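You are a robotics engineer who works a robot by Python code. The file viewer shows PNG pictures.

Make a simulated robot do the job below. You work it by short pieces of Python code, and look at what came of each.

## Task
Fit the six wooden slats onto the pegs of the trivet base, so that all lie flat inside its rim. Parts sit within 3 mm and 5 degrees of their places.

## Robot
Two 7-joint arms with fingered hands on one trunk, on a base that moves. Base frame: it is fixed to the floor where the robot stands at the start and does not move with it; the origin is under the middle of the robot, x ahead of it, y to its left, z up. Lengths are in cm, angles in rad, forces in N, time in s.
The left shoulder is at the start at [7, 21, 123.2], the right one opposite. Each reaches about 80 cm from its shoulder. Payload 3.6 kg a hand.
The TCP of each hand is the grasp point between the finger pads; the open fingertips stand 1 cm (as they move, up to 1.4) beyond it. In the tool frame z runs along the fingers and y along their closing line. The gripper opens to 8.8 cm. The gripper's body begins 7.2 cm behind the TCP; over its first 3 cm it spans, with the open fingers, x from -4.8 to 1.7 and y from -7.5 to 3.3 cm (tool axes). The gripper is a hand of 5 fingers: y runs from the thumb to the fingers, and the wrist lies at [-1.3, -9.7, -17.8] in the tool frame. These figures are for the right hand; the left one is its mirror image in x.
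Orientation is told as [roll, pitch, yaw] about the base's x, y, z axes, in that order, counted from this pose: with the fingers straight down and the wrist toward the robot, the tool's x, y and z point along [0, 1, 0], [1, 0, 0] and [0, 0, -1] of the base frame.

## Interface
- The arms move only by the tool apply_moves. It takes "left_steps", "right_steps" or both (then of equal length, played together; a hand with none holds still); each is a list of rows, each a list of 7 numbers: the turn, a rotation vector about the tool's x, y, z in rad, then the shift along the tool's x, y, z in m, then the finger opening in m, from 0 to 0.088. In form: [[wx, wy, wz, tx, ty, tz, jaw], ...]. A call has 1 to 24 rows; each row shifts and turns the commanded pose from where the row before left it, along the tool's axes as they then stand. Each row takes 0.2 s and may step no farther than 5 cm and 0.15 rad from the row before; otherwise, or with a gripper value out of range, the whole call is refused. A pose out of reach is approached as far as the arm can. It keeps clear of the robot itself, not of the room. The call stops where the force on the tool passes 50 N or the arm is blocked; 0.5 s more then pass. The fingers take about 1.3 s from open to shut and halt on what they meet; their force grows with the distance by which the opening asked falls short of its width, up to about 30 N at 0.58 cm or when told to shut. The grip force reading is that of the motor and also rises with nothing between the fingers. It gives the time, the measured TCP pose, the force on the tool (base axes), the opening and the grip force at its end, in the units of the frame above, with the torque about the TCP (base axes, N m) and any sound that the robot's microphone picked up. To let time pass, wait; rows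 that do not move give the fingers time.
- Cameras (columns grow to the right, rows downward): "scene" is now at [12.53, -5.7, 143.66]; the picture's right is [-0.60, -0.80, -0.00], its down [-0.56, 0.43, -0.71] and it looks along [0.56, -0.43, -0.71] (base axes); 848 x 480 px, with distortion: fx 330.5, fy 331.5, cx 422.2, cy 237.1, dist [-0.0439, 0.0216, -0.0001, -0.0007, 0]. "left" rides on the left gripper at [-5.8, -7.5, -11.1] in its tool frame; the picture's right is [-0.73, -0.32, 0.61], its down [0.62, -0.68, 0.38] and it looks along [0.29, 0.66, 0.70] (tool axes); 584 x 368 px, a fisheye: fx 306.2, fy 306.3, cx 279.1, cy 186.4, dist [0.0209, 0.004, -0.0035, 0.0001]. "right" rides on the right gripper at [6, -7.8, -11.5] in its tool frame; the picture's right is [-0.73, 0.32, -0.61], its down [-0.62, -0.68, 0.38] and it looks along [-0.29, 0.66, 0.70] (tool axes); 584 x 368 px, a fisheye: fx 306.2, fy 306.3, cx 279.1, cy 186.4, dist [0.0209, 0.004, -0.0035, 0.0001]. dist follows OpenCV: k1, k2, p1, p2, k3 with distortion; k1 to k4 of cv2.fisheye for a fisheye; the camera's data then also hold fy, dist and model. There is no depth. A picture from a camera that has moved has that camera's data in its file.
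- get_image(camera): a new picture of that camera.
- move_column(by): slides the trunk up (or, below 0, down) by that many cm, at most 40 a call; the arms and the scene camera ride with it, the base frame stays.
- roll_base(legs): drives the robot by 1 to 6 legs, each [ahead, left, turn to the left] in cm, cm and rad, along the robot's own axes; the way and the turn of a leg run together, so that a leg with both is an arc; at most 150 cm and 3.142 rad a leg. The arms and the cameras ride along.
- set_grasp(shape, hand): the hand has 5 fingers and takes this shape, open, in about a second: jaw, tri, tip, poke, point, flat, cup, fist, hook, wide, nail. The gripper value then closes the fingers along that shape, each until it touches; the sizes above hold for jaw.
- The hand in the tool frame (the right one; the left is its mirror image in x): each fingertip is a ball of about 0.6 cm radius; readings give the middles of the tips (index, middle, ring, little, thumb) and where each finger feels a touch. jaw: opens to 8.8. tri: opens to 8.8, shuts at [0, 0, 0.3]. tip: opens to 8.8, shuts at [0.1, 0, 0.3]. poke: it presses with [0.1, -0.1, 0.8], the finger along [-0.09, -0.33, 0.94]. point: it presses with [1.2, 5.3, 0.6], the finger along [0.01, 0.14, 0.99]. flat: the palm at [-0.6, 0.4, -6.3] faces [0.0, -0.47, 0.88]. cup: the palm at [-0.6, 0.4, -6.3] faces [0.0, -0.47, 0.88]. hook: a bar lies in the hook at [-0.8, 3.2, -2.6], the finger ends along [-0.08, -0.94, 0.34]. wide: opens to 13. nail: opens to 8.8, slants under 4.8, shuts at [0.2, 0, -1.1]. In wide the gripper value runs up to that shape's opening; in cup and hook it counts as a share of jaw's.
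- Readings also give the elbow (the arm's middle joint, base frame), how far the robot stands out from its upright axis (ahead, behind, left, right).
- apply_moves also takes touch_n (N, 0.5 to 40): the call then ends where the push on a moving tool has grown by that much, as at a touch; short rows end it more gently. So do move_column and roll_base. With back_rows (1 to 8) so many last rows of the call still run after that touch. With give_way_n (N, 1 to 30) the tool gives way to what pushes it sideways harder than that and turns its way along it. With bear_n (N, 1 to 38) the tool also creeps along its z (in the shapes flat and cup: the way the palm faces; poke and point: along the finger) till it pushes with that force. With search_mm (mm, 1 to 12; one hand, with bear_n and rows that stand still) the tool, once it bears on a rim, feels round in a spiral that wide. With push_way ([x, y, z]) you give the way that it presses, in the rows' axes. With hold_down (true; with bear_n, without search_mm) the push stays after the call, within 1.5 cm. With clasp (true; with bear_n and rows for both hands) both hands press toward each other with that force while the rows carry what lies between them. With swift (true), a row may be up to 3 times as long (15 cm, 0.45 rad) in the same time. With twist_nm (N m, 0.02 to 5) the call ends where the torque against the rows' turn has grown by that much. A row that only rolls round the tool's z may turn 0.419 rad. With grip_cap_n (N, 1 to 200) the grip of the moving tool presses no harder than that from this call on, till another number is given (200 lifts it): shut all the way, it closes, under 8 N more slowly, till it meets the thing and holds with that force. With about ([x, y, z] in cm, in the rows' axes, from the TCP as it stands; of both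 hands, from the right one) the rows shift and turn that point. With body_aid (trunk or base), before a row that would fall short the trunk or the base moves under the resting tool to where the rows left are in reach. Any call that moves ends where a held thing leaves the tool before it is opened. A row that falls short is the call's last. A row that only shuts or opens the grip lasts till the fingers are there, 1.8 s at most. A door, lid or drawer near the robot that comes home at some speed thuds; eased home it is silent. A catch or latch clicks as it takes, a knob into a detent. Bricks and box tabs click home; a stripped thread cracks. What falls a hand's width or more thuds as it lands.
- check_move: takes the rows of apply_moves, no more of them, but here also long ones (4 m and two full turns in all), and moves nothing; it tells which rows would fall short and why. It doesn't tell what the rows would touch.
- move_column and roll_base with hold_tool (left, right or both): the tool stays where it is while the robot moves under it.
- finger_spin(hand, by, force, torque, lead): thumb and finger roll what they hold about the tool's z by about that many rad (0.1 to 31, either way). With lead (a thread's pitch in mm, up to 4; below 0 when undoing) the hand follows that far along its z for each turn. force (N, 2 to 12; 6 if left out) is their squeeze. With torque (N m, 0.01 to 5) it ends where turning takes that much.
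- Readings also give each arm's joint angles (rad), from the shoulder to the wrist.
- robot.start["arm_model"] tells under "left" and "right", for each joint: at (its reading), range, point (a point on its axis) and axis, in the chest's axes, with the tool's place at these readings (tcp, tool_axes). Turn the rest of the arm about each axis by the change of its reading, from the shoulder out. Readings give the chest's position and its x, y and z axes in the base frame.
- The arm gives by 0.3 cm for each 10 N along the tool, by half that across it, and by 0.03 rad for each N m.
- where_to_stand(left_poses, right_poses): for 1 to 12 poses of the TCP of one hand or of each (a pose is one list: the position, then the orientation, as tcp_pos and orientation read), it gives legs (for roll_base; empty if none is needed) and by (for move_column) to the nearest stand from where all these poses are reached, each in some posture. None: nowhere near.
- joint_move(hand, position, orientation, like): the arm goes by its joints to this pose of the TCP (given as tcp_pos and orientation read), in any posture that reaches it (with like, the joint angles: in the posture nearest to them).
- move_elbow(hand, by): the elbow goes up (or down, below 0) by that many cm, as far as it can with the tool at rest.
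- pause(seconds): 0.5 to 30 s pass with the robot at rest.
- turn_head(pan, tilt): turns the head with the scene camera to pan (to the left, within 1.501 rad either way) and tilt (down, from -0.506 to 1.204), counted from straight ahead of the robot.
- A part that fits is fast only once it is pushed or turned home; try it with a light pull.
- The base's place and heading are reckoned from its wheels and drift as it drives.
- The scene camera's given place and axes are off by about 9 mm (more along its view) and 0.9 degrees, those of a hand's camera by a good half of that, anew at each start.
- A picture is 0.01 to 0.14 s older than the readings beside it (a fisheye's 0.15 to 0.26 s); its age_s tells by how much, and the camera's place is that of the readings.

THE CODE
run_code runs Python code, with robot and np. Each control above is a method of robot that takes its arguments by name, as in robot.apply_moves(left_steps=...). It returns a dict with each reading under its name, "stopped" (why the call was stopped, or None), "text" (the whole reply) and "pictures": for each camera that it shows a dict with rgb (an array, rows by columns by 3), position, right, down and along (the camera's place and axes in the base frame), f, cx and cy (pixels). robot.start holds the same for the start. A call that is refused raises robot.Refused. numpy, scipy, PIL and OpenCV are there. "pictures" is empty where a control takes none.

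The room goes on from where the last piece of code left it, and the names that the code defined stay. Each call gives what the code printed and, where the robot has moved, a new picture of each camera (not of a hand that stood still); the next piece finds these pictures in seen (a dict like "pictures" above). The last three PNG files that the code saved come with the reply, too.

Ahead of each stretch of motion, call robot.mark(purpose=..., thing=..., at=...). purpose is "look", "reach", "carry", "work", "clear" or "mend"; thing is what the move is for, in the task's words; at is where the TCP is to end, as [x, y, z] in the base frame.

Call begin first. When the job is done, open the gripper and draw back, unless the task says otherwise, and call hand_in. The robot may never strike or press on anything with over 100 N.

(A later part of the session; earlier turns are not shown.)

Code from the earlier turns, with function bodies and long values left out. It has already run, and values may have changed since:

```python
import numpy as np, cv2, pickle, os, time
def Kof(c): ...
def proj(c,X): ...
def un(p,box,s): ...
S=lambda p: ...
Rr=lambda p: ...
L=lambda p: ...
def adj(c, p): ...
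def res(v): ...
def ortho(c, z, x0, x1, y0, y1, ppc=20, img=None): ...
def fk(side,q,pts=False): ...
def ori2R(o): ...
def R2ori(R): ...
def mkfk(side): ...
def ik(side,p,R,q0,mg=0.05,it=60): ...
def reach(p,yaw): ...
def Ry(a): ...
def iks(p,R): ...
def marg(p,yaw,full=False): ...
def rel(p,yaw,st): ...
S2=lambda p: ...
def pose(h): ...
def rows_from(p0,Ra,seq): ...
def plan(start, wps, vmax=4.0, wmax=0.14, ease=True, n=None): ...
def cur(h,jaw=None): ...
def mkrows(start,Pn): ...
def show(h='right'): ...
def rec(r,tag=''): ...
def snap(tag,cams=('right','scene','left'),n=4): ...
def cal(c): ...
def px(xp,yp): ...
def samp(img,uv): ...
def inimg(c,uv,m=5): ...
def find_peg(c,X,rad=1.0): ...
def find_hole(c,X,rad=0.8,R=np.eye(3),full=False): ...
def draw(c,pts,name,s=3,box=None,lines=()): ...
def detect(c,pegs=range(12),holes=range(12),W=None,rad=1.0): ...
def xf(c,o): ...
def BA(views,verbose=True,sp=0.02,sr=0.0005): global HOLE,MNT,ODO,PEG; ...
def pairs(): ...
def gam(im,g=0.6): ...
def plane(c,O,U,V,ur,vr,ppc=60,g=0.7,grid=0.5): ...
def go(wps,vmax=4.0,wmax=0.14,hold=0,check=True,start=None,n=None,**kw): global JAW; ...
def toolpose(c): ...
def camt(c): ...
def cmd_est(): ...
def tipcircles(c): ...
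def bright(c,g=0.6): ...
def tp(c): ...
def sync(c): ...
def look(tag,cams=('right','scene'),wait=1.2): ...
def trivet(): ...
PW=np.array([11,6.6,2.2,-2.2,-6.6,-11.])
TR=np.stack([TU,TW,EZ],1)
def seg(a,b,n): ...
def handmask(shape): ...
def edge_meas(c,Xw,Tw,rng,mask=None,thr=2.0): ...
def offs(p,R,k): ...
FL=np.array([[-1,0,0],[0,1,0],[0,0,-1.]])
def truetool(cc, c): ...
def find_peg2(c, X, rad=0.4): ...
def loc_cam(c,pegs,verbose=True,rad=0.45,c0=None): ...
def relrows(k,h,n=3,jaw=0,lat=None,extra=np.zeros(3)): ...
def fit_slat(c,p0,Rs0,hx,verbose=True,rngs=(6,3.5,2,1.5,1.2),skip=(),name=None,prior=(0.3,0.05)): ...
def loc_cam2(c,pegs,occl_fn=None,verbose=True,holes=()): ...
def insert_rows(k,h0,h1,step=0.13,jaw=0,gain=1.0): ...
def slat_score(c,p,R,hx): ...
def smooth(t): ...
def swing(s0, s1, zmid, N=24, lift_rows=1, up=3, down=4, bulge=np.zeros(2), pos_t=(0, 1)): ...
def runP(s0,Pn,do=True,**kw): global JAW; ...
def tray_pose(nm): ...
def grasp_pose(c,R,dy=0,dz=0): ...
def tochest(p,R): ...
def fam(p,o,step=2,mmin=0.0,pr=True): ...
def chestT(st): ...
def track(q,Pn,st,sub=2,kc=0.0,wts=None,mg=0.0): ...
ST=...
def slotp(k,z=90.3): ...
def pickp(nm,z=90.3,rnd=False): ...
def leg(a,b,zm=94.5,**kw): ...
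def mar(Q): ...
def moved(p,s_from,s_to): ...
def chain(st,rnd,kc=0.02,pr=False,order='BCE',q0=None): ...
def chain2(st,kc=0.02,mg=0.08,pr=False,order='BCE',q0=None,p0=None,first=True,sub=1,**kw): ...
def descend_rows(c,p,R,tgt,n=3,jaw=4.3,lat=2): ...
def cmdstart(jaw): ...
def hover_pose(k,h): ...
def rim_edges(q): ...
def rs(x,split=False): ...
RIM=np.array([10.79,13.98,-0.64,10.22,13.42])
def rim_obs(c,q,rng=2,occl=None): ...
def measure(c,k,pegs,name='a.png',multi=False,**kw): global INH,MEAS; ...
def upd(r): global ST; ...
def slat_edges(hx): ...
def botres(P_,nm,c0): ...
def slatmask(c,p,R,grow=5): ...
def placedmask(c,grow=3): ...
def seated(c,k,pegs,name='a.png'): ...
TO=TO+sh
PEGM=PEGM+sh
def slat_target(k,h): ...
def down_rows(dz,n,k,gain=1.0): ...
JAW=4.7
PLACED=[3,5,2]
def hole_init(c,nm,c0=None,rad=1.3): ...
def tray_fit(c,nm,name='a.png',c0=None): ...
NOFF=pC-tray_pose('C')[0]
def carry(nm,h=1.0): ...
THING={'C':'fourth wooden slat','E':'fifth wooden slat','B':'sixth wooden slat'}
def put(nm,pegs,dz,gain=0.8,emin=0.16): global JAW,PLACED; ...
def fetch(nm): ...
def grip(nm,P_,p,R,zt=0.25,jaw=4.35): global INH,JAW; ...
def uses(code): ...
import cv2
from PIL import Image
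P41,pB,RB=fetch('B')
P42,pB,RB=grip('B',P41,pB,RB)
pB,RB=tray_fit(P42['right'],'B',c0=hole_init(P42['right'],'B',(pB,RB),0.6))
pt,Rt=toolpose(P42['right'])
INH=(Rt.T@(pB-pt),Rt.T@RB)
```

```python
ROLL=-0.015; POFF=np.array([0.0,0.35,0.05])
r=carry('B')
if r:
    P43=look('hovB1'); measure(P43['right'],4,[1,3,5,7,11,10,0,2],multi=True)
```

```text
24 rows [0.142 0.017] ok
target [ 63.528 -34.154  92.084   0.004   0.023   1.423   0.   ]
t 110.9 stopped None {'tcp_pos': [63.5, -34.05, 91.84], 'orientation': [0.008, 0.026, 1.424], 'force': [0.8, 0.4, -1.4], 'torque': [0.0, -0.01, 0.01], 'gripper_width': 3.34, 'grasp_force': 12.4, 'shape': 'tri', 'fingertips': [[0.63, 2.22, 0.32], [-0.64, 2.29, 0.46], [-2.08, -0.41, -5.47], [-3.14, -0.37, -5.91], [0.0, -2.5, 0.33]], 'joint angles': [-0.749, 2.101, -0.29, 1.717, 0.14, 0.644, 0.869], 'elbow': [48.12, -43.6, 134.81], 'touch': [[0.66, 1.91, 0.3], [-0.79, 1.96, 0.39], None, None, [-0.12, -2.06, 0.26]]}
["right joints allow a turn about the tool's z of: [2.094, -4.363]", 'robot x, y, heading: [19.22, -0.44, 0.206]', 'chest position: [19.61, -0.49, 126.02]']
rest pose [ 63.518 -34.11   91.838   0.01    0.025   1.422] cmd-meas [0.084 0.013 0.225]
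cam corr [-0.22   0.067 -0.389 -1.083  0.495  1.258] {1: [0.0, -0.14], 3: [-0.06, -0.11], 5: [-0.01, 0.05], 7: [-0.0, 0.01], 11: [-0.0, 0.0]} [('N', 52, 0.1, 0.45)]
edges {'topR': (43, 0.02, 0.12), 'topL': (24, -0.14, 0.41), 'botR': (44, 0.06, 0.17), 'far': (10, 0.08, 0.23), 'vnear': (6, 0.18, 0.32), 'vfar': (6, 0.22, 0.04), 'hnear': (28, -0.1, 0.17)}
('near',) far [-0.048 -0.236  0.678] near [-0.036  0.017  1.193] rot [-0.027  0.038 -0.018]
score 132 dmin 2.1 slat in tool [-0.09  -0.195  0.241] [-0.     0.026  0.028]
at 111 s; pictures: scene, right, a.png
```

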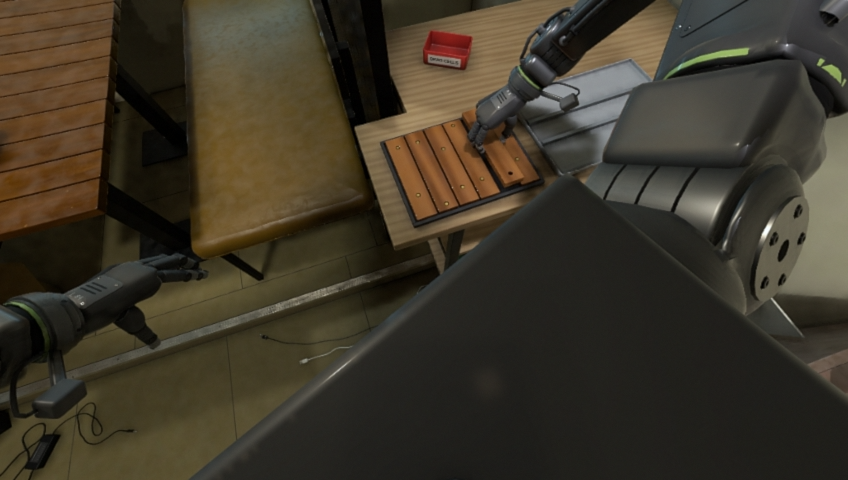

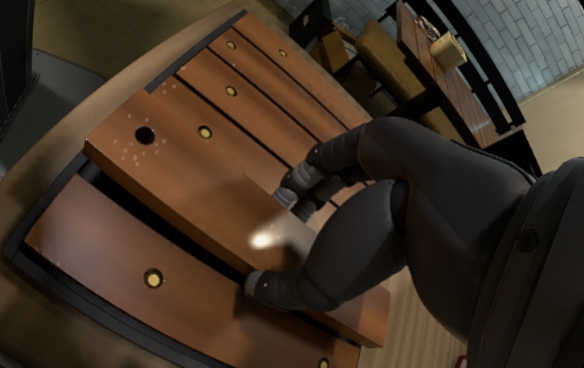

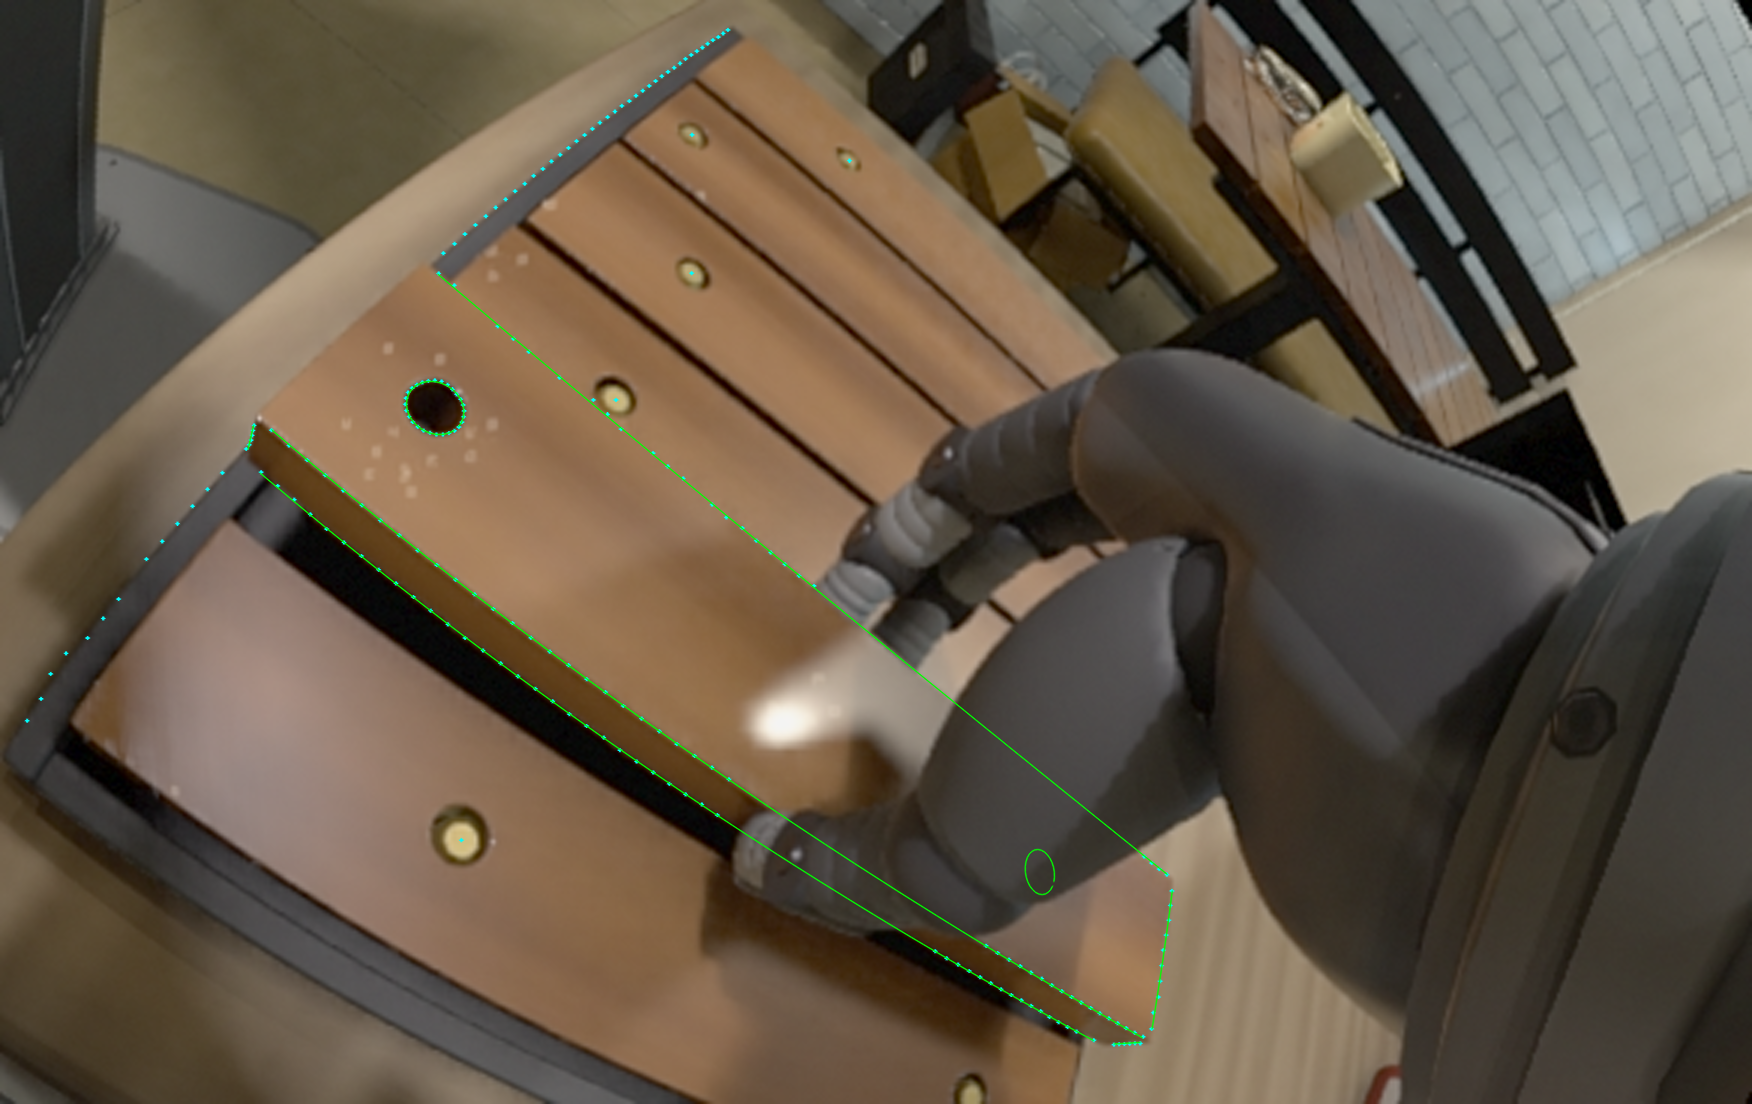

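```python
def ovl(P_,pegs,name='b.png'):
    c_=P_['right']; pt_,Rt_=toolpose(c_); om_=slatmask(cal(c_),pt_+Rt_@INH[0],Rt_@INH[1],4)
    cc_=loc_cam2(c_,pegs,lambda a:om_)
    im_=c_['rgb'].astype(np.float32)/255; im_=(np.clip(im_*1.6,0,1)**0.7*255).astype(np.uint8); im_=cv2.resize(im_,None,fx=3,fy=3,interpolation=cv2.INTER_CUBIC)
    def dots(X_,col):
        for q in proj(cc_,X_): cv2.circle(im_,(int(q[0]*3+1.5),int(q[1]*3+1.5)),2,col,-1)
    for k_ in PLACED:
        for s_ in (-2,2): dots(seg((-10,PW[k_]+s_,0),(10,PW[k_]+s_,0),40)@TR.T+TO,(0,255,0))
        for s_ in (-10,10): dots(seg((s_,PW[k_]-2,0),(s_,PW[k_]+2,0),8)@TR.T+TO,(0,255,0))
    dots(seg((-RIM[0],-14,RIM[2]),(-RIM[0],14,RIM[2]),80)@TR.T+TO,(0,255,255))
    dots(PEGM,(255,0,0))
    Image.fromarray(im_).save(name); return cc_
cc=ovl(P43,[1,3,5,7,11,10]); print(proj(cc,PEGM[[10]]))
```

```text
cam corr [-0.22   0.067 -0.389 -1.083  0.495  1.258] {1: [0.0, -0.14], 3: [-0.06, -0.11], 5: [-0.01, 0.05], 7: [-0.0, 0.01], 11: [-0.0, 0.0]} [('N', 52, 0.1, 0.45)]
[[323.813 365.528]]
at 111 s; pictures: b.png
```

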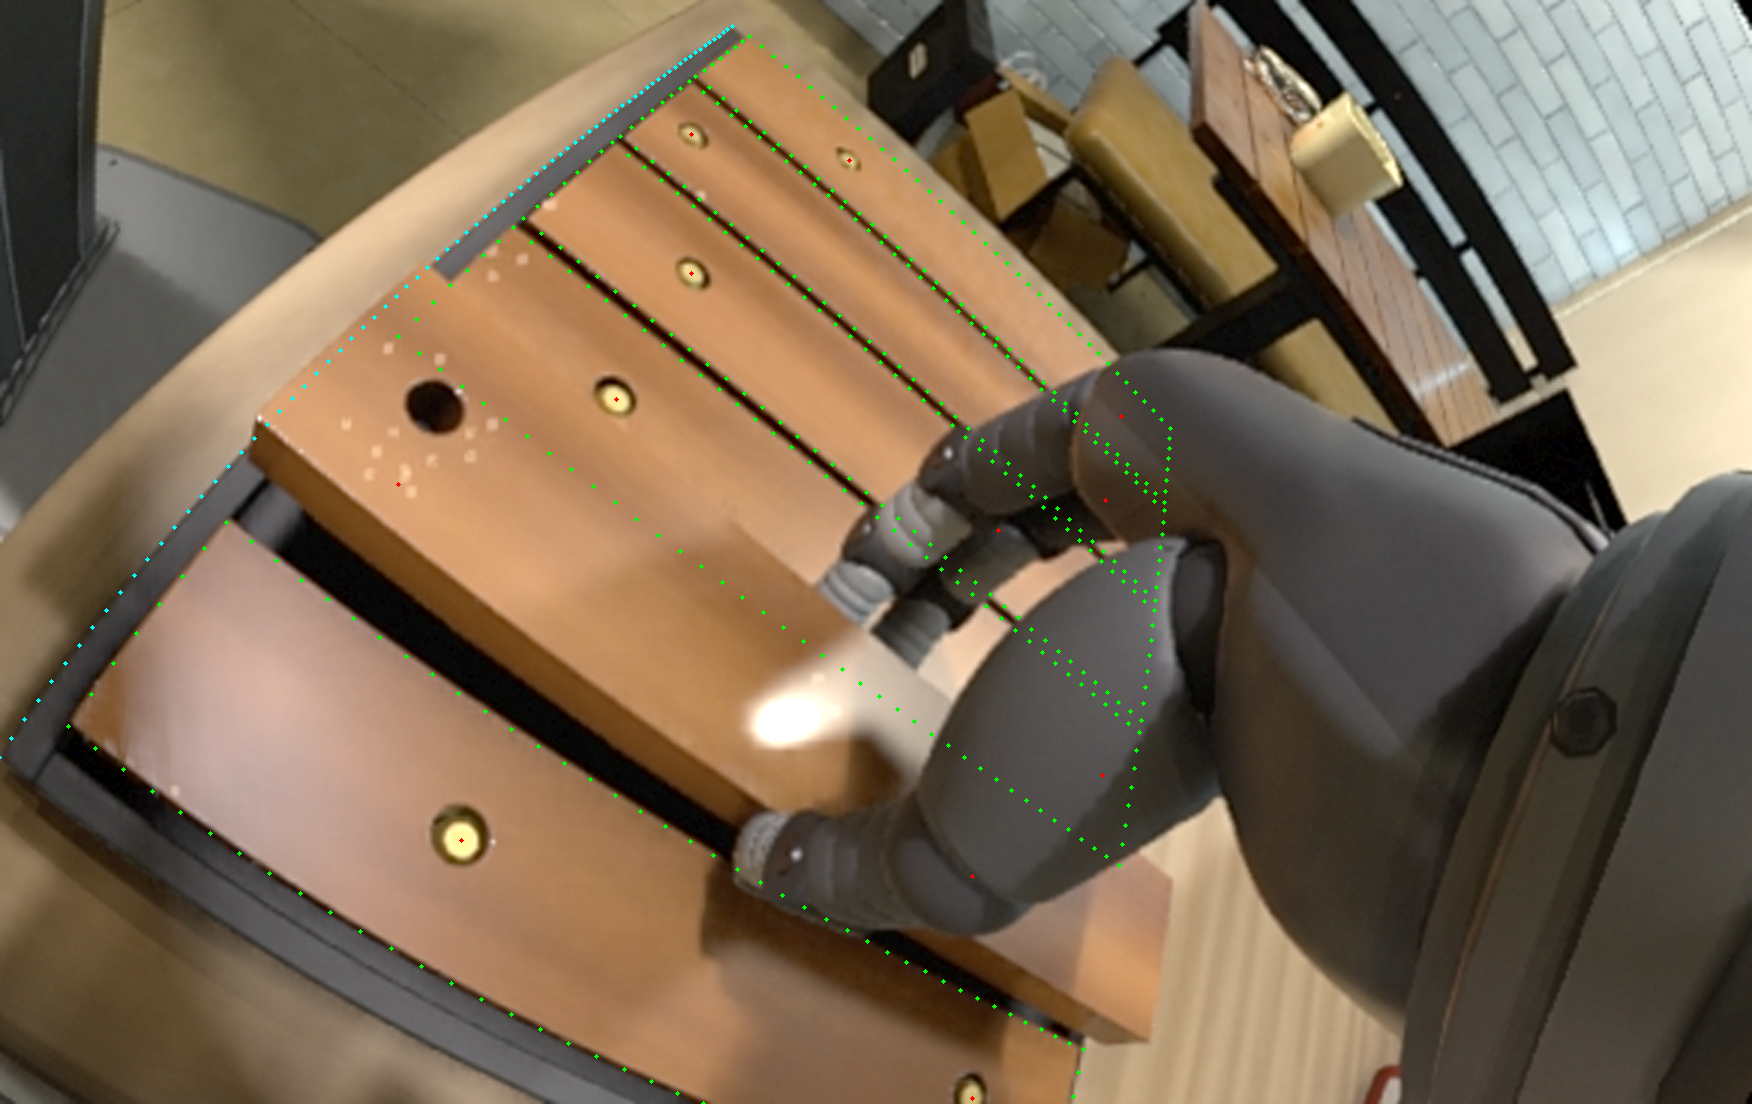

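```python
r=upd(robot.apply_moves(right_steps=relrows(4,0.3,n=2,lat=1))); show()
P44=look('hovB2'); measure(P44['right'],4,[1,3,5,7,11,10],multi=True)
cc=ovl(P44,[1,3,5,7,11,10])
```

```text
move [-0.019  0.116 -0.582] [-0.013 -0.038 -0.018]
t 111.8 stopped None {'tcp_pos': [63.59, -34.1, 91.51], 'orientation': [-0.038, 0.011, 1.444], 'force': [-0.3, 0.0, -0.5], 'torque': [-0.01, -0.02, 0.03], 'gripper_width': 3.34, 'grasp_force': 12.6, 'shape': 'tri', 'fingertips': [[0.63, 2.22, 0.32], [-0.61, 2.21, 0.39], [-2.08, -0.41, -5.47], [-3.14, -0.37, -5.91], [0.13, -2.39, 0.27]], 'joint angles': [-0.744, 2.065, -0.281, 1.721, 0.124, 0.625, 0.824], 'elbow': [47.08, -44.18, 134.24], 'touch': [[0.72, 1.84, 0.28], [-0.78, 1.96, 0.44], None, None, [0.04, -2.03, 0.24]]}
["right joints allow a turn about the tool's z of: [2.269, -4.189]", 'robot x, y, heading: [19.22, -0.44, 0.206]', 'chest position: [19.58, -0.49, 126.02]']
rest pose [ 63.55  -34.197  91.41   -0.032   0.012   1.443] cmd-meas [0.055 0.163 0.022]
cam corr [-0.206  0.24  -0.275 -0.154 -0.06   0.149] {1: [0.05, 0.03], 3: [-0.1, -0.16], 5: [0.07, 0.11], 7: [-0.03, 0.1], 11: [0.03, -0.04]} [('N', 54, -0.01, 0.32)]
edges {'topR': (45, 0.02, 0.15), 'topL': (27, -0.14, 0.39), 'botR': (46, 0.06, 0.15), 'far': (10, 0.06, 0.17), 'vnear': (6, 0.13, 0.1), 'vfar': (6, 0.39, 0.05), 'hnear': (28, -0.16, 0.15)}
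('near',) far [-0.04  -0.07   0.314] near [-0.04  -0.063  0.268] rot [-0.009 -0.003 -0.001]
score 135 dmin 1.2 slat in tool [-0.023 -0.201  0.255] [ 0.005  0.027 -0.003]
cam corr [-0.206  0.24  -0.275 -0.154 -0.06   0.149] {1: [0.05, 0.03], 3: [-0.1, -0.16], 5: [0.07, 0.11], 7: [-0.03, 0.1], 11: [0.03, -0.04]} [('N', 54, -0.01, 0.32)]
at 112 s; pictures: scene, right, a.png, b.png
```

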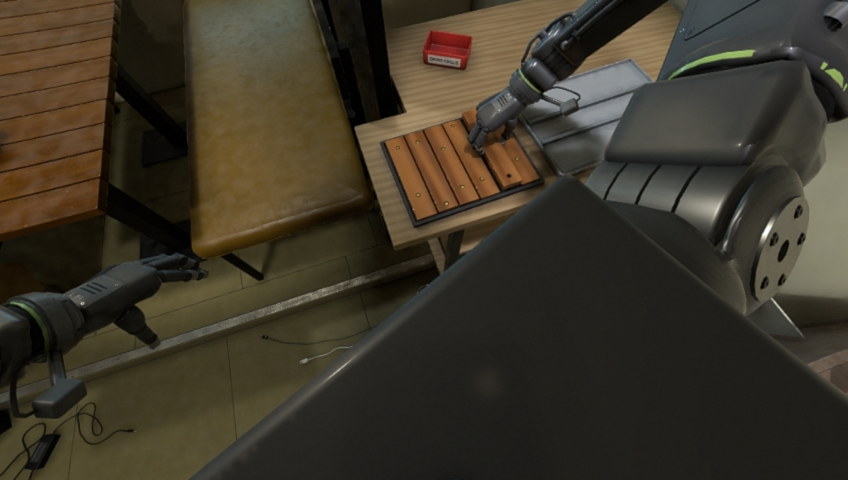

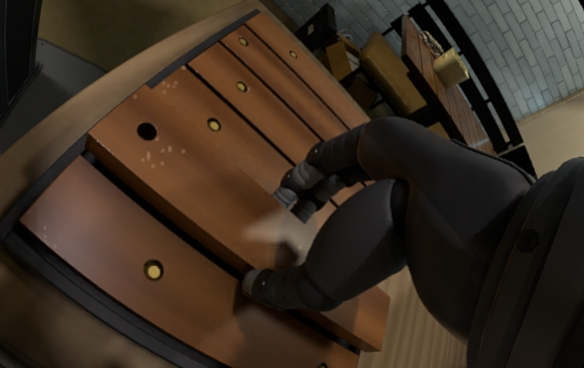

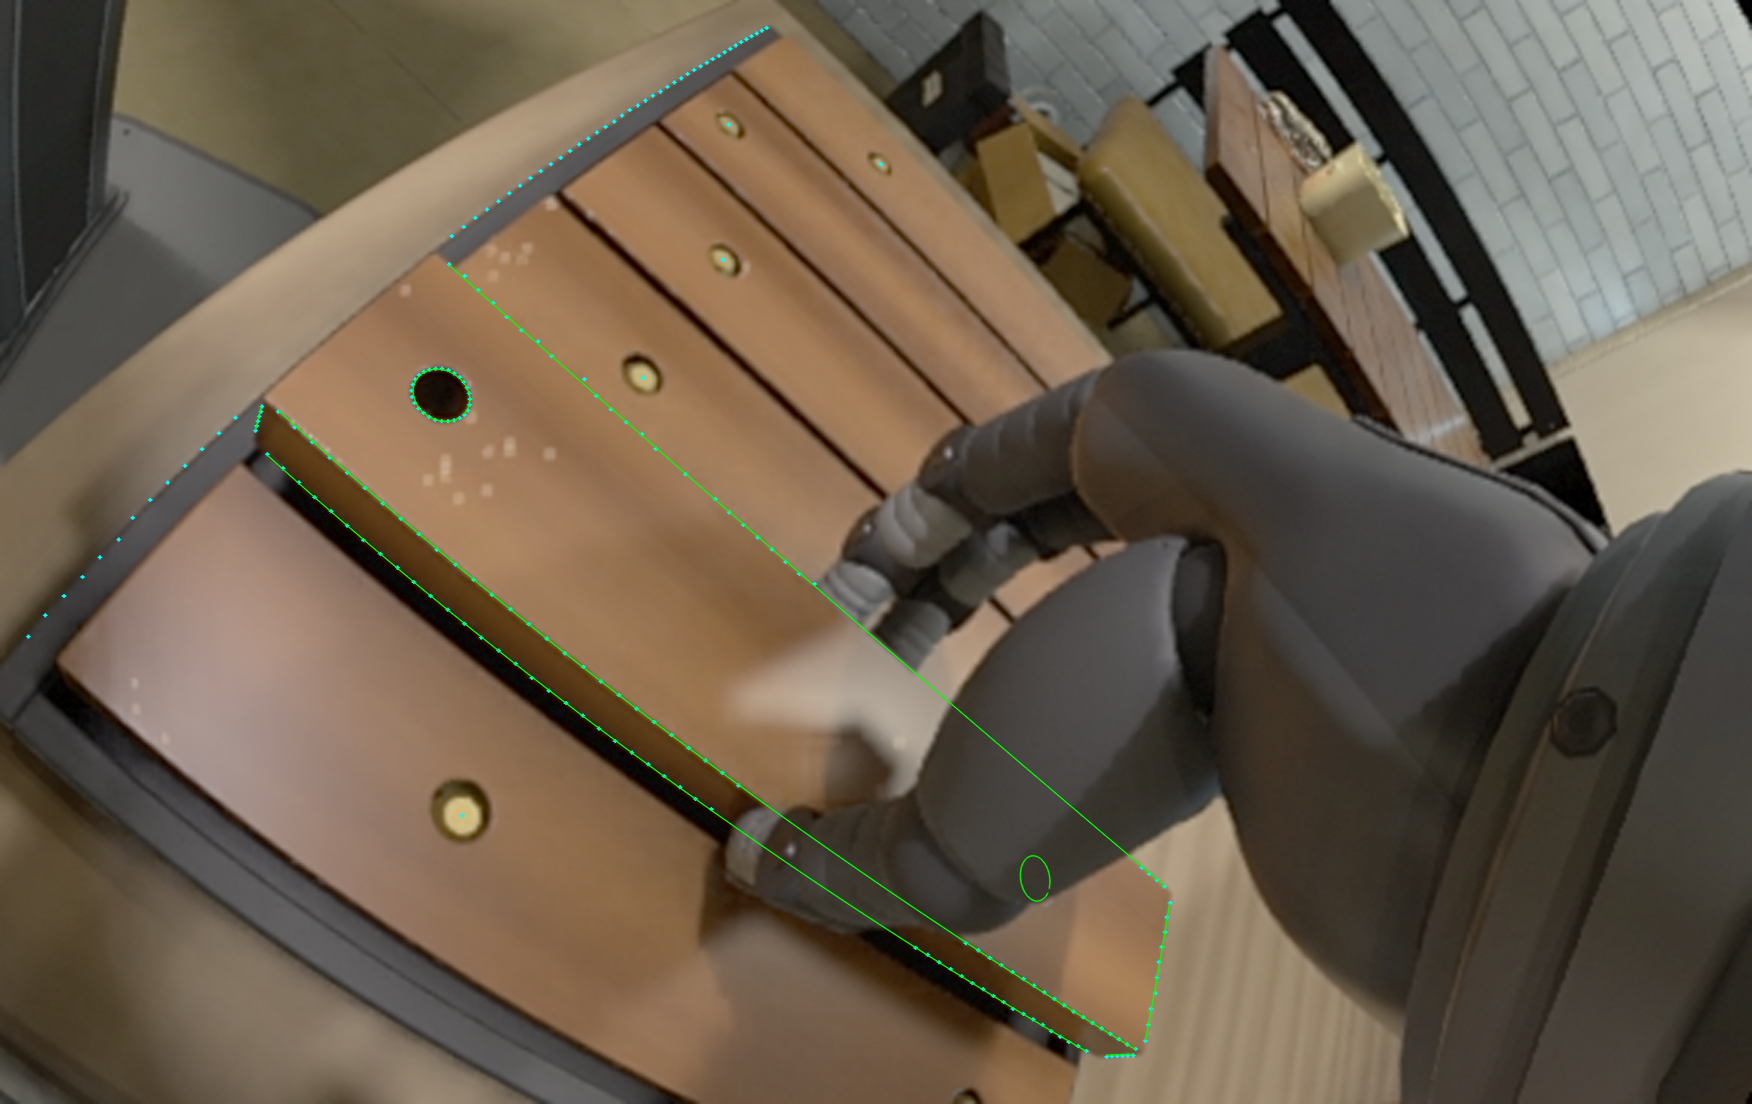

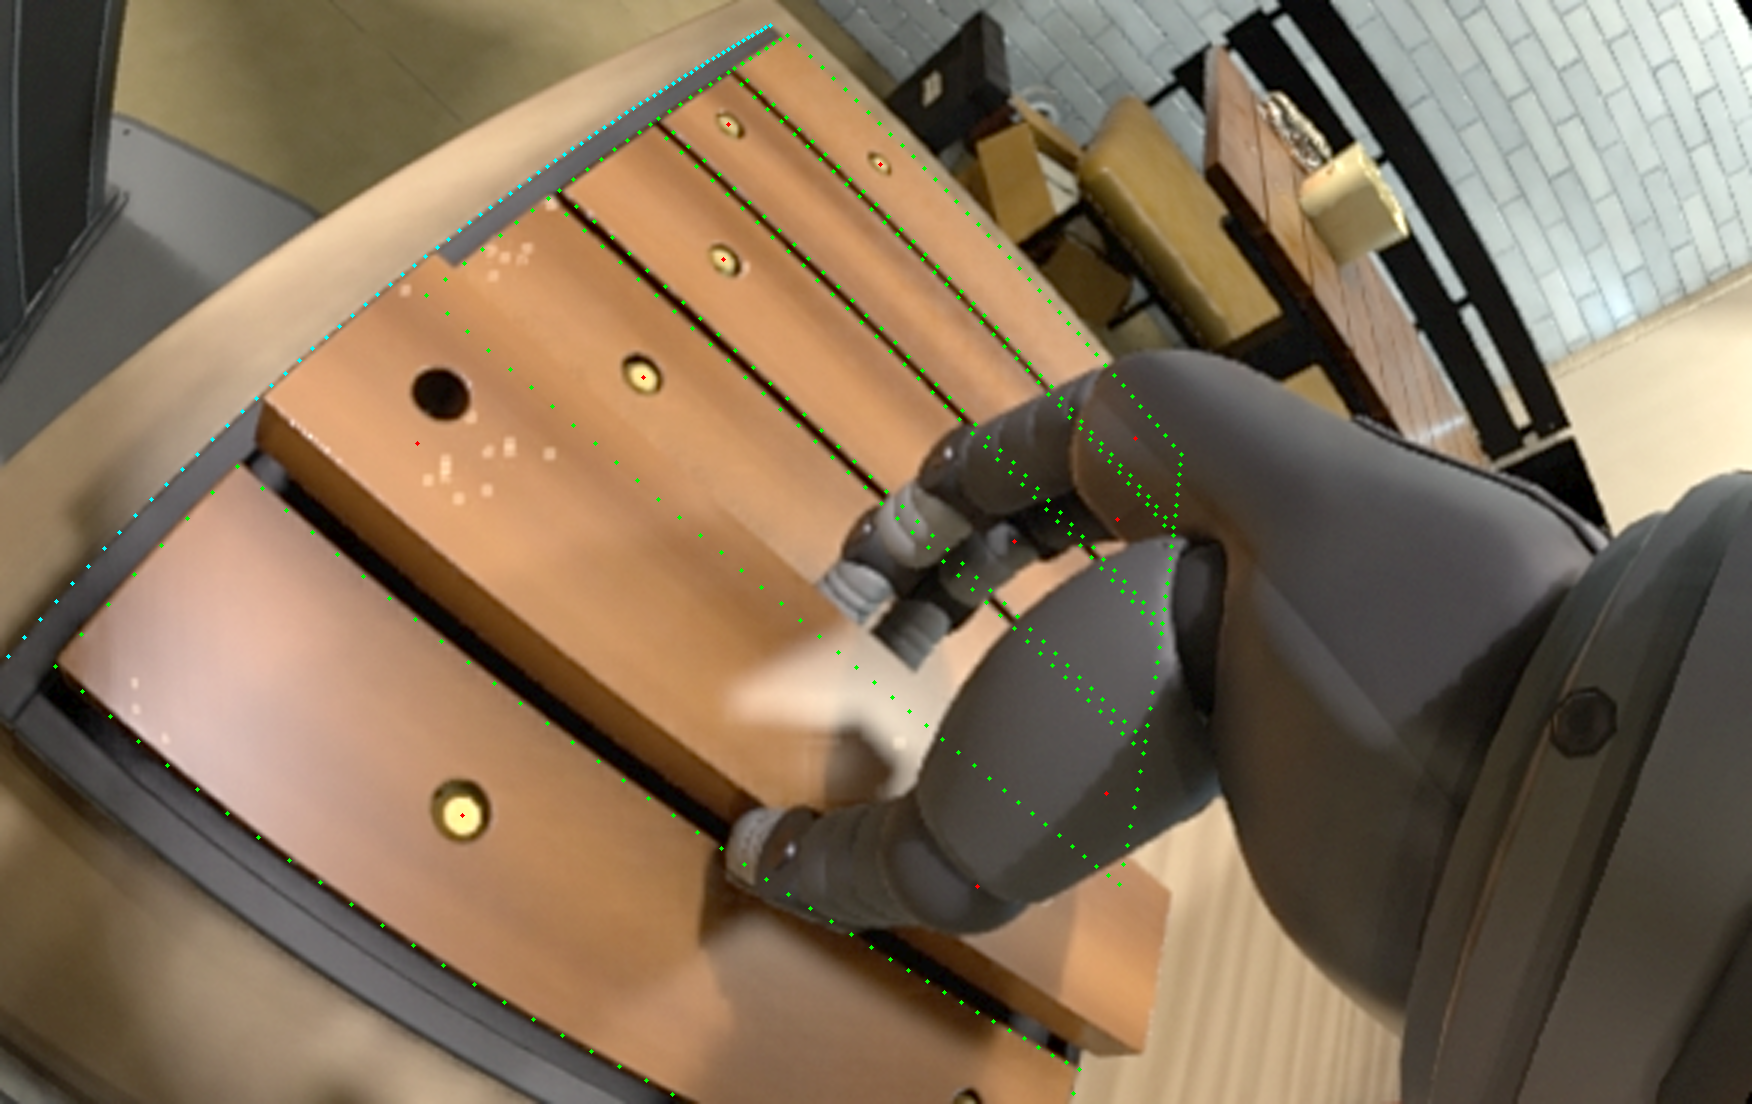

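```python
P45=put('B',[1,3,5,7,11,10],0.78,gain=0.7)
```

```text
corr [ 0.032  0.054 -0.001] [ 0.004  0.002 -0.001]
t 113.5 stopped None {'tcp_pos': [63.61, -33.98, 90.98], 'orientation': [-0.031, 0.013, 1.444], 'force': [-0.2, -0.6, 7.6], 'torque': [0.18, 0.02, -0.01], 'gripper_width': 3.4, 'grasp_force': 12.3, 'shape': 'tri', 'fingertips': [[0.63, 2.22, 0.32], [-0.61, 2.21, 0.39], [-2.08, -0.41, -5.47], [-3.14, -0.37, -5.91], [0.0, -2.49, 0.24]], 'joint angles': [-0.784, 2.058, -0.248, 1.705, 0.122, 0.621, 0.824], 'elbow': [47.35, -44.15, 133.6], 'touch': [[0.95, 2.17, 0.62], [-0.71, 1.9, 0.45], None, None, [0.05, -2.26, 0.24]]}
["right joints allow a turn about the tool's z of: [2.269, -4.189]", 'robot x, y, heading: [19.22, -0.44, 0.206]', 'chest position: [19.49, -0.56, 125.98]']
rest pose [ 63.644 -33.899  90.82   -0.03    0.01    1.442] cmd-meas [-0.025 -0.048 -0.154]
cam corr [-0.298  0.339 -0.337 -0.051  0.059  0.091] {1: [-0.05, -0.05], 3: [0.03, -0.03], 5: [0.03, 0.03], 7: [-0.02, -0.03], 11: [-0.02, 0.01]} [('N', 61, 0.04, 0.29)]
edges {'topR': (44, -0.02, 0.14), 'topL': (29, -0.05, 0.68), 'botR': (44, 0.23, 0.21), 'far': (10, 0.06, 0.15), 'vnear': (5, 0.2, 0.54), 'vfar': (6, 0.4, 0.03), 'hnear': (27, -0.13, 0.46)}
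('near',) far [ 0.045  0.173 -0.193] near [ 0.047  0.013 -0.375] rot [-0.005 -0.013  0.012]
edges {'topR': (44, -0.02, 0.14), 'topL': (28, -0.02, 0.69), 'botR': (44, 0.24, 0.21), 'near': (16, 0.02, 0.06), 'far': (10, 0.07, 0.15), 'vnear': (5, 0.26, 0.56), 'vfar': (6, 0.39, 0.03), 'hnear': (27, -0.13, 0.45)}
() far [ 0.044  0.171 -0.191] near [ 0.046  0.008 -0.367] rot [-0.005 -0.013  0.012]
score 104 dmin 5.7 slat in tool [-0.059 -0.236  0.2  ] [0.005 0.017 0.01 ]
NOT released
at 113 s; pictures: scene, right, b.png
```

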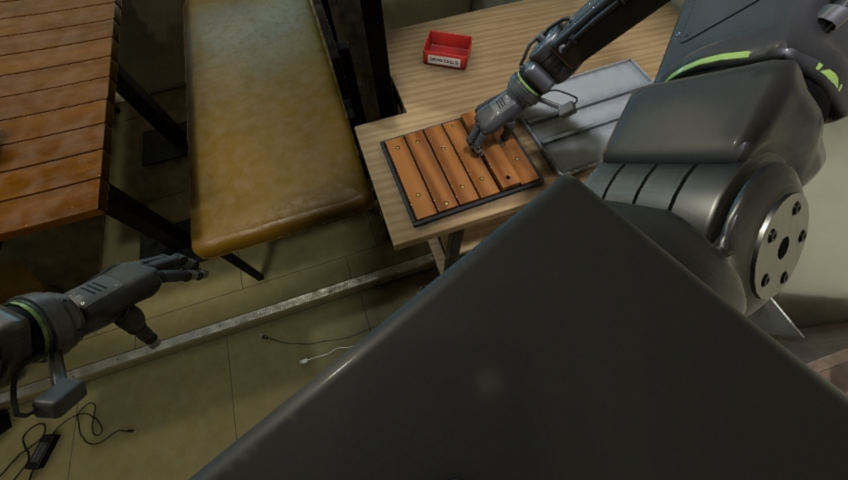

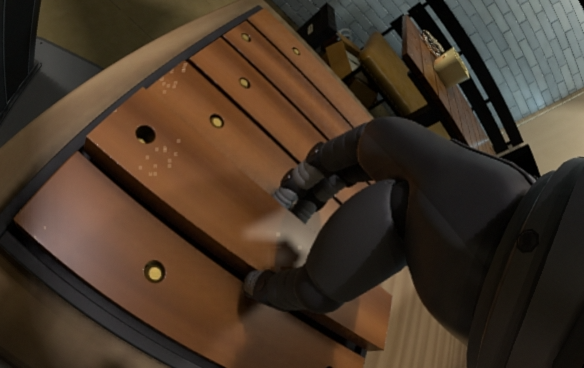

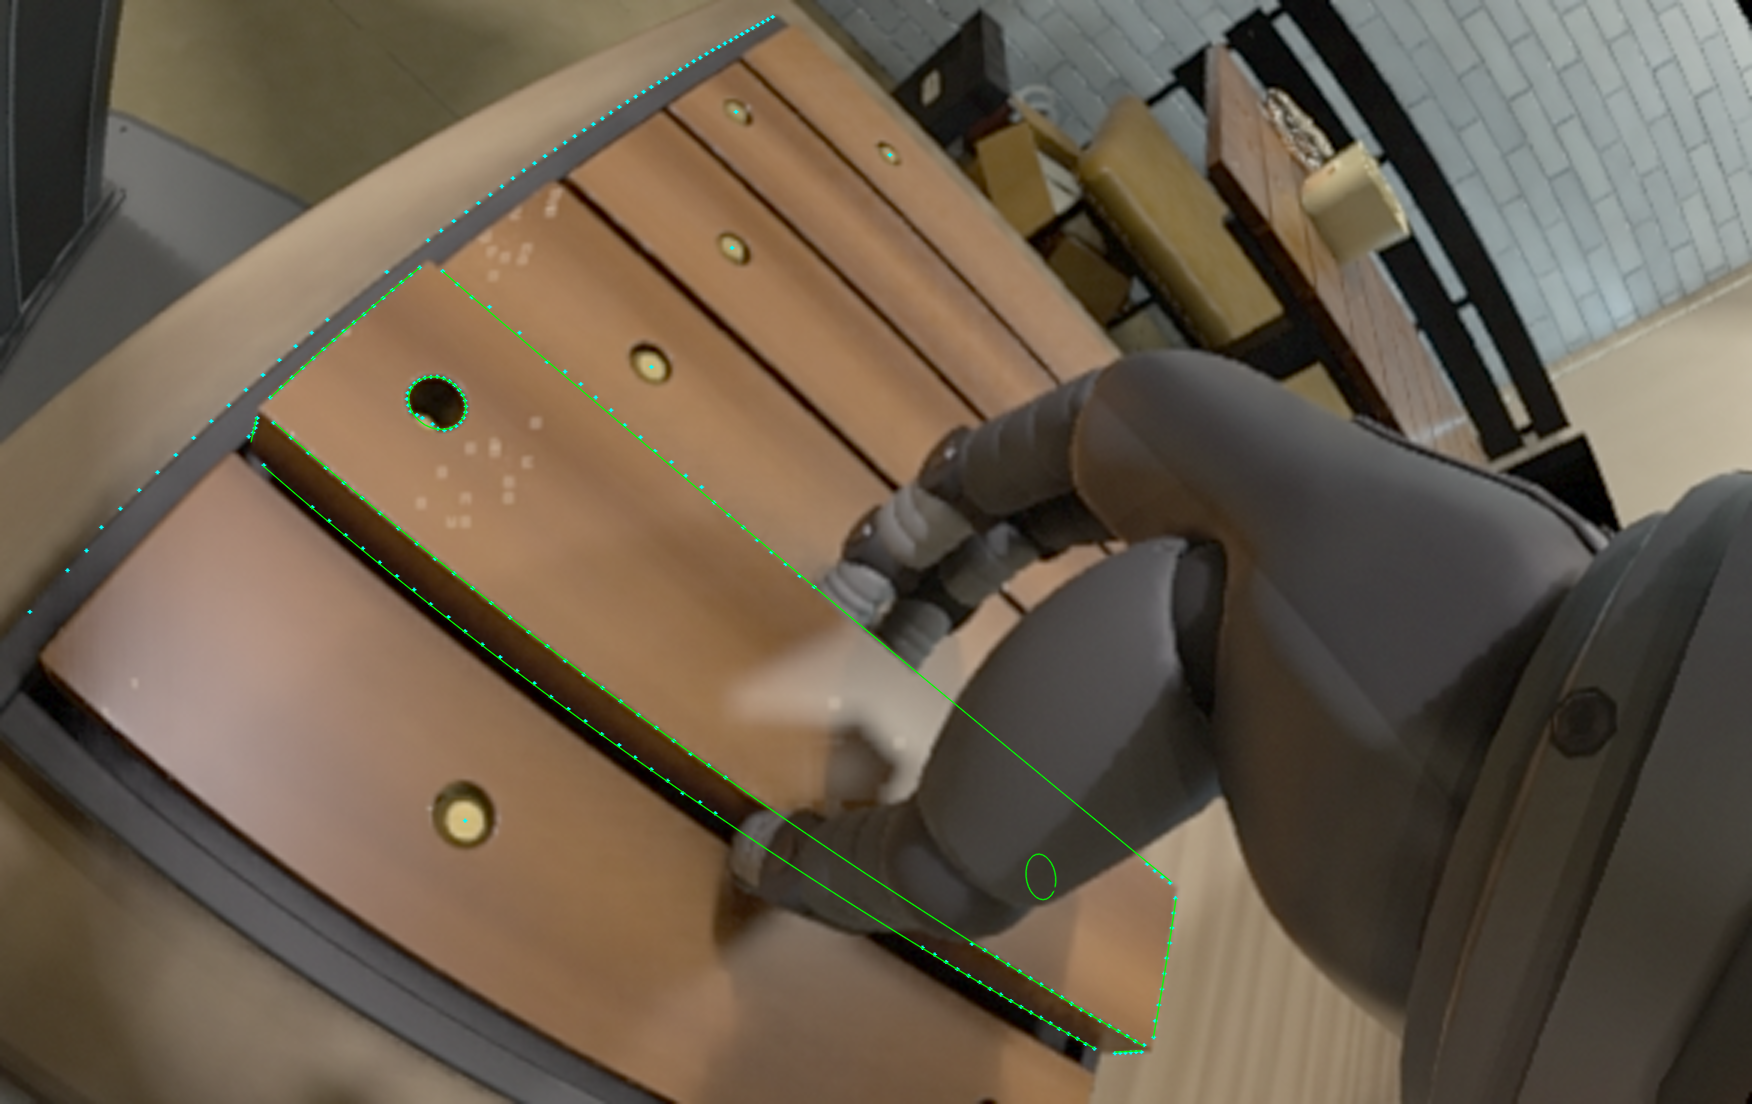

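```python
ROLL=0.01
r=upd(robot.apply_moves(right_steps=down_rows(0.0,1,4,0.8)+[[0,0,0,0,0,0,0]])); show()
P46=look('inB2'); o=measure(P46['right'],4,[1,3,5,7,11,10],multi=True)
```

```text
corr [-0.018 -0.102  0.004] [-0.012  0.01   0.01 ]
t 114.1 stopped None {'tcp_pos': [63.59, -33.98, 90.94], 'orientation': [-0.021, 0.002, 1.436], 'force': [0.3, 0.2, 7.9], 'torque': [0.05, 0.01, -0.04], 'gripper_width': 3.4, 'grasp_force': 12.3, 'shape': 'tri', 'fingertips': [[0.63, 2.22, 0.32], [-0.61, 2.21, 0.39], [-2.08, -0.41, -5.47], [-3.14, -0.37, -5.91], [-0.12, -2.51, 0.22]], 'joint angles': [-0.791, 2.053, -0.243, 1.695, 0.127, 0.637, 0.831], 'elbow': [47.71, -44.0, 133.43], 'touch': [[0.84, 1.98, 0.62], [-0.7, 1.92, 0.35], None, None, [0.03, -2.3, 0.32]]}
["right joints allow a turn about the tool's z of: [2.269, -4.189]", 'robot x, y, heading: [19.22, -0.44, 0.206]', 'chest position: [19.5, -0.56, 125.97]']
rest pose [ 63.591 -34.084  90.836  -0.02    0.001   1.433] cmd-meas [ 0.005  0.036 -0.166]
cam corr [-0.21   0.207 -0.192 -0.212 -0.084  0.001] {1: [0.05, 0.19], 3: [-0.08, -0.08], 5: [0.05, -0.04], 7: [-0.08, 0.02], 11: [0.03, 0.0]} [('N', 65, 0.01, 0.21)]
edges {'topR': (44, 0.02, 0.17), 'topL': (17, -0.09, 0.5), 'botR': (38, 0.29, 0.2), 'far': (10, 0.02, 0.19), 'vnear': (5, 0.14, 0.36), 'vfar': (6, 0.3, 0.08), 'hnear': (27, -0.12, 0.38)}
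('near',) far [ 0.05   0.158 -0.176] near [ 0.053  0.005 -0.446] rot [-0.003 -0.02   0.011]
edges {'topR': (44, 0.01, 0.17), 'topL': (18, -0.1, 0.56), 'botR': (38, 0.33, 0.21), 'near': (16, 0.02, 0.08), 'far': (10, -0.0, 0.2), 'vnear': (5, 0.27, 0.34), 'vfar': (6, 0.27, 0.08), 'hnear': (27, -0.1, 0.37)}
() far [ 0.05   0.152 -0.17 ] near [ 0.053 -0.011 -0.423] rot [-0.005 -0.019  0.012]
score 101 dmin 6.1 slat in tool [-0.07  -0.236  0.191] [0.    0.001 0.018]
at 114 s; pictures: scene, a.png
```

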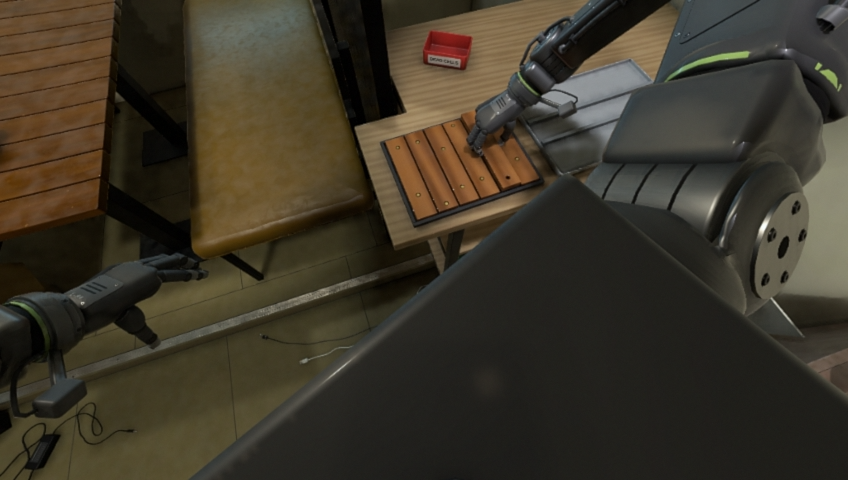

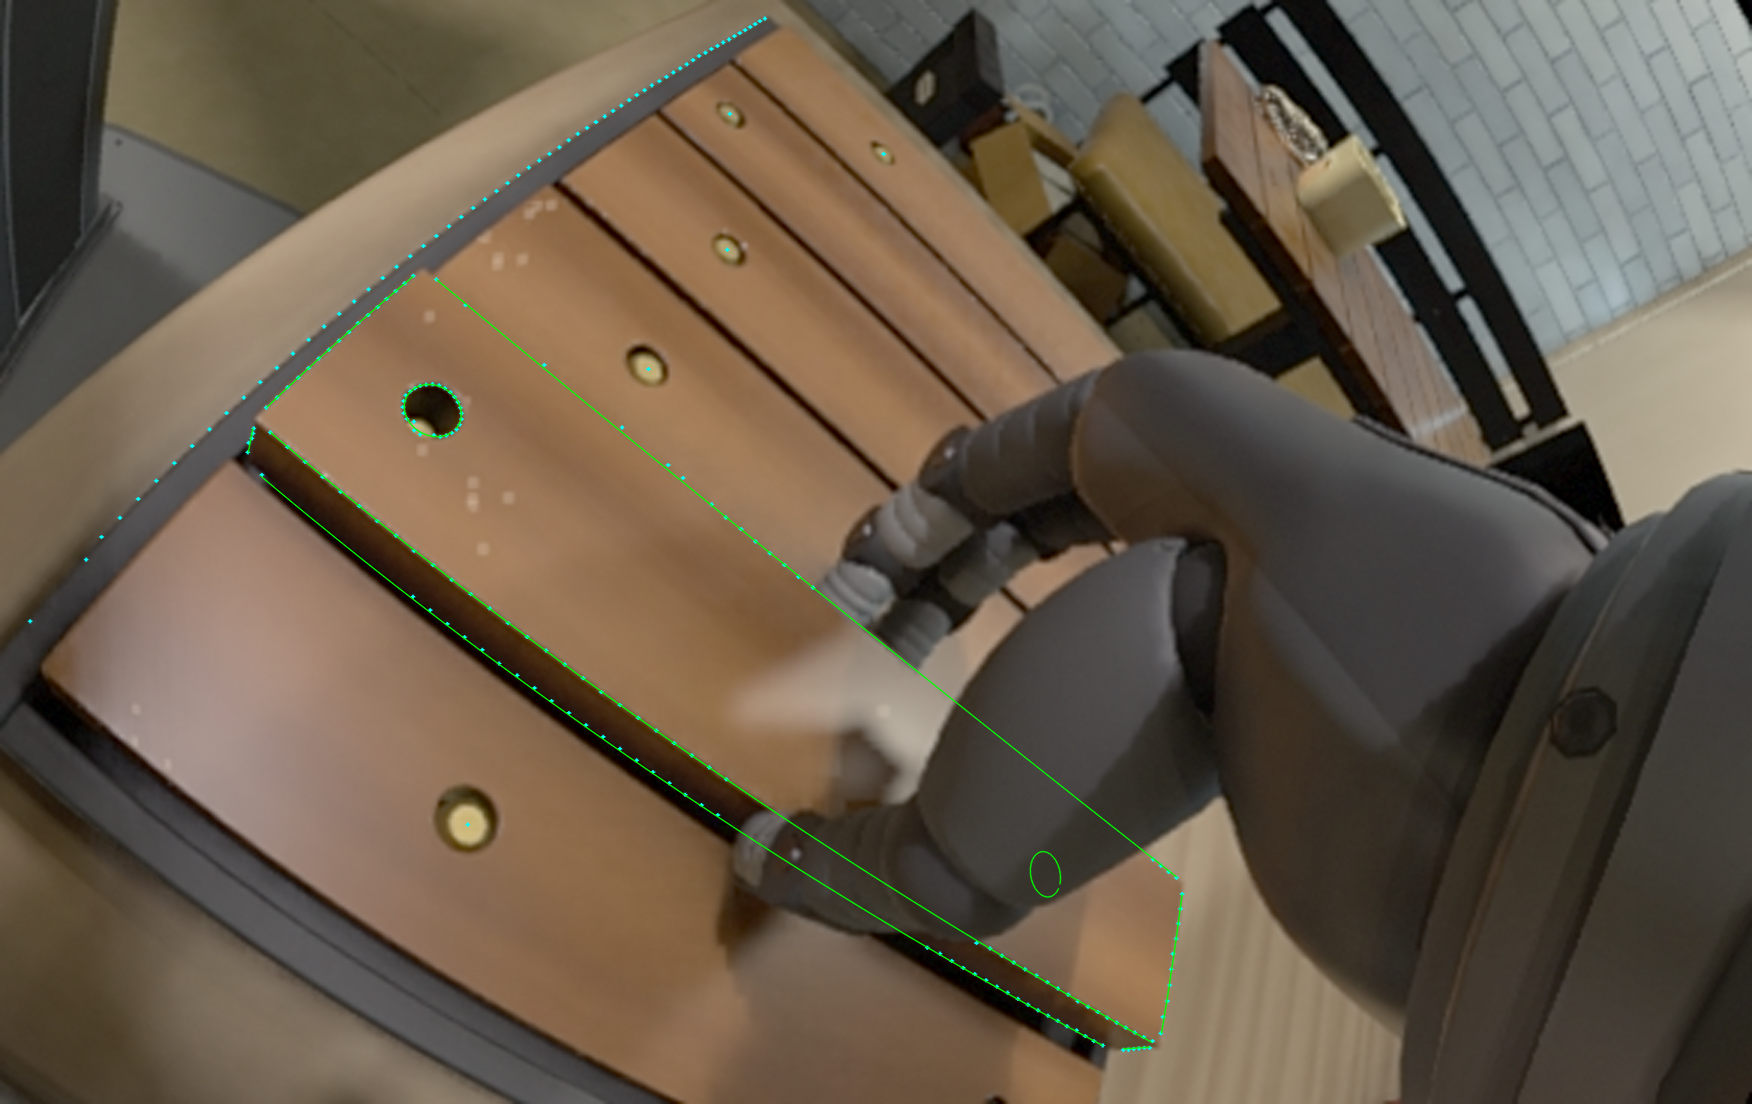

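```python
robot.mark(purpose="clear",thing=THING['B'],at=[float(ST['right_tcp_pos'][0]),float(ST['right_tcp_pos'][1]),91.0])
r=upd(robot.apply_moves(right_steps=[[0,0,0,0,0,-0.0015,0.047]])); JAW=4.7; show()
P47=look('relB'); PLACED=PLACED+[4]; seated(P47['right'],4,[1,3,5,7,11,10])
```

```text
t 114.8 stopped None {'tcp_pos': [63.62, -34.03, 90.88], 'orientation': [-0.023, 0.005, 1.438], 'force': [0.8, 0.1, 2.7], 'torque': [0.03, 0.02, -0.02], 'gripper_width': 3.77, 'grasp_force': 0.0, 'shape': 'tri', 'fingertips': [[0.67, 2.34, 0.31], [-0.73, 2.41, 0.34], [-2.08, -0.41, -5.47], [-3.14, -0.37, -5.91], [0.04, -2.7, 0.23]], 'joint angles': [-0.784, 2.054, -0.248, 1.698, 0.126, 0.635, 0.829], 'elbow': [47.63, -44.38, 133.76], 'touch': [[0.93, 2.31, 0.85], [-1.01, 2.18, 0.84], None, None, [0.24, -2.85, 0.71]]}
["right joints allow a turn about the tool's z of: [2.269, -4.189]", 'robot x, y, heading: [19.22, -0.44, 0.206]', 'chest position: [19.56, -0.56, 125.92]']
rest pose [ 63.613 -34.116  90.73   -0.021   0.003   1.435] cmd-meas [-0.003  0.054  0.07 ]
cam corr [-0.189  0.18  -0.323 -0.215  0.001  0.091] {1: [-0.01, 0.06], 3: [-0.08, -0.07], 5: [0.11, 0.02], 7: [0.01, -0.01], 11: [-0.04, -0.0]} [('N', 65, 0.02, 0.17)]
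edges {'topR': (45, 0.01, 0.1), 'topL': (16, -0.3, 0.79), 'far': (10, 0.06, 0.09)}
slot 5 far [-0.027 -0.146 -0.977] near [ 0.04   0.539 -2.14 ] rot [-0.001 -0.086 -0.05 ]
at 115 s; pictures: scene, right, a.png
```

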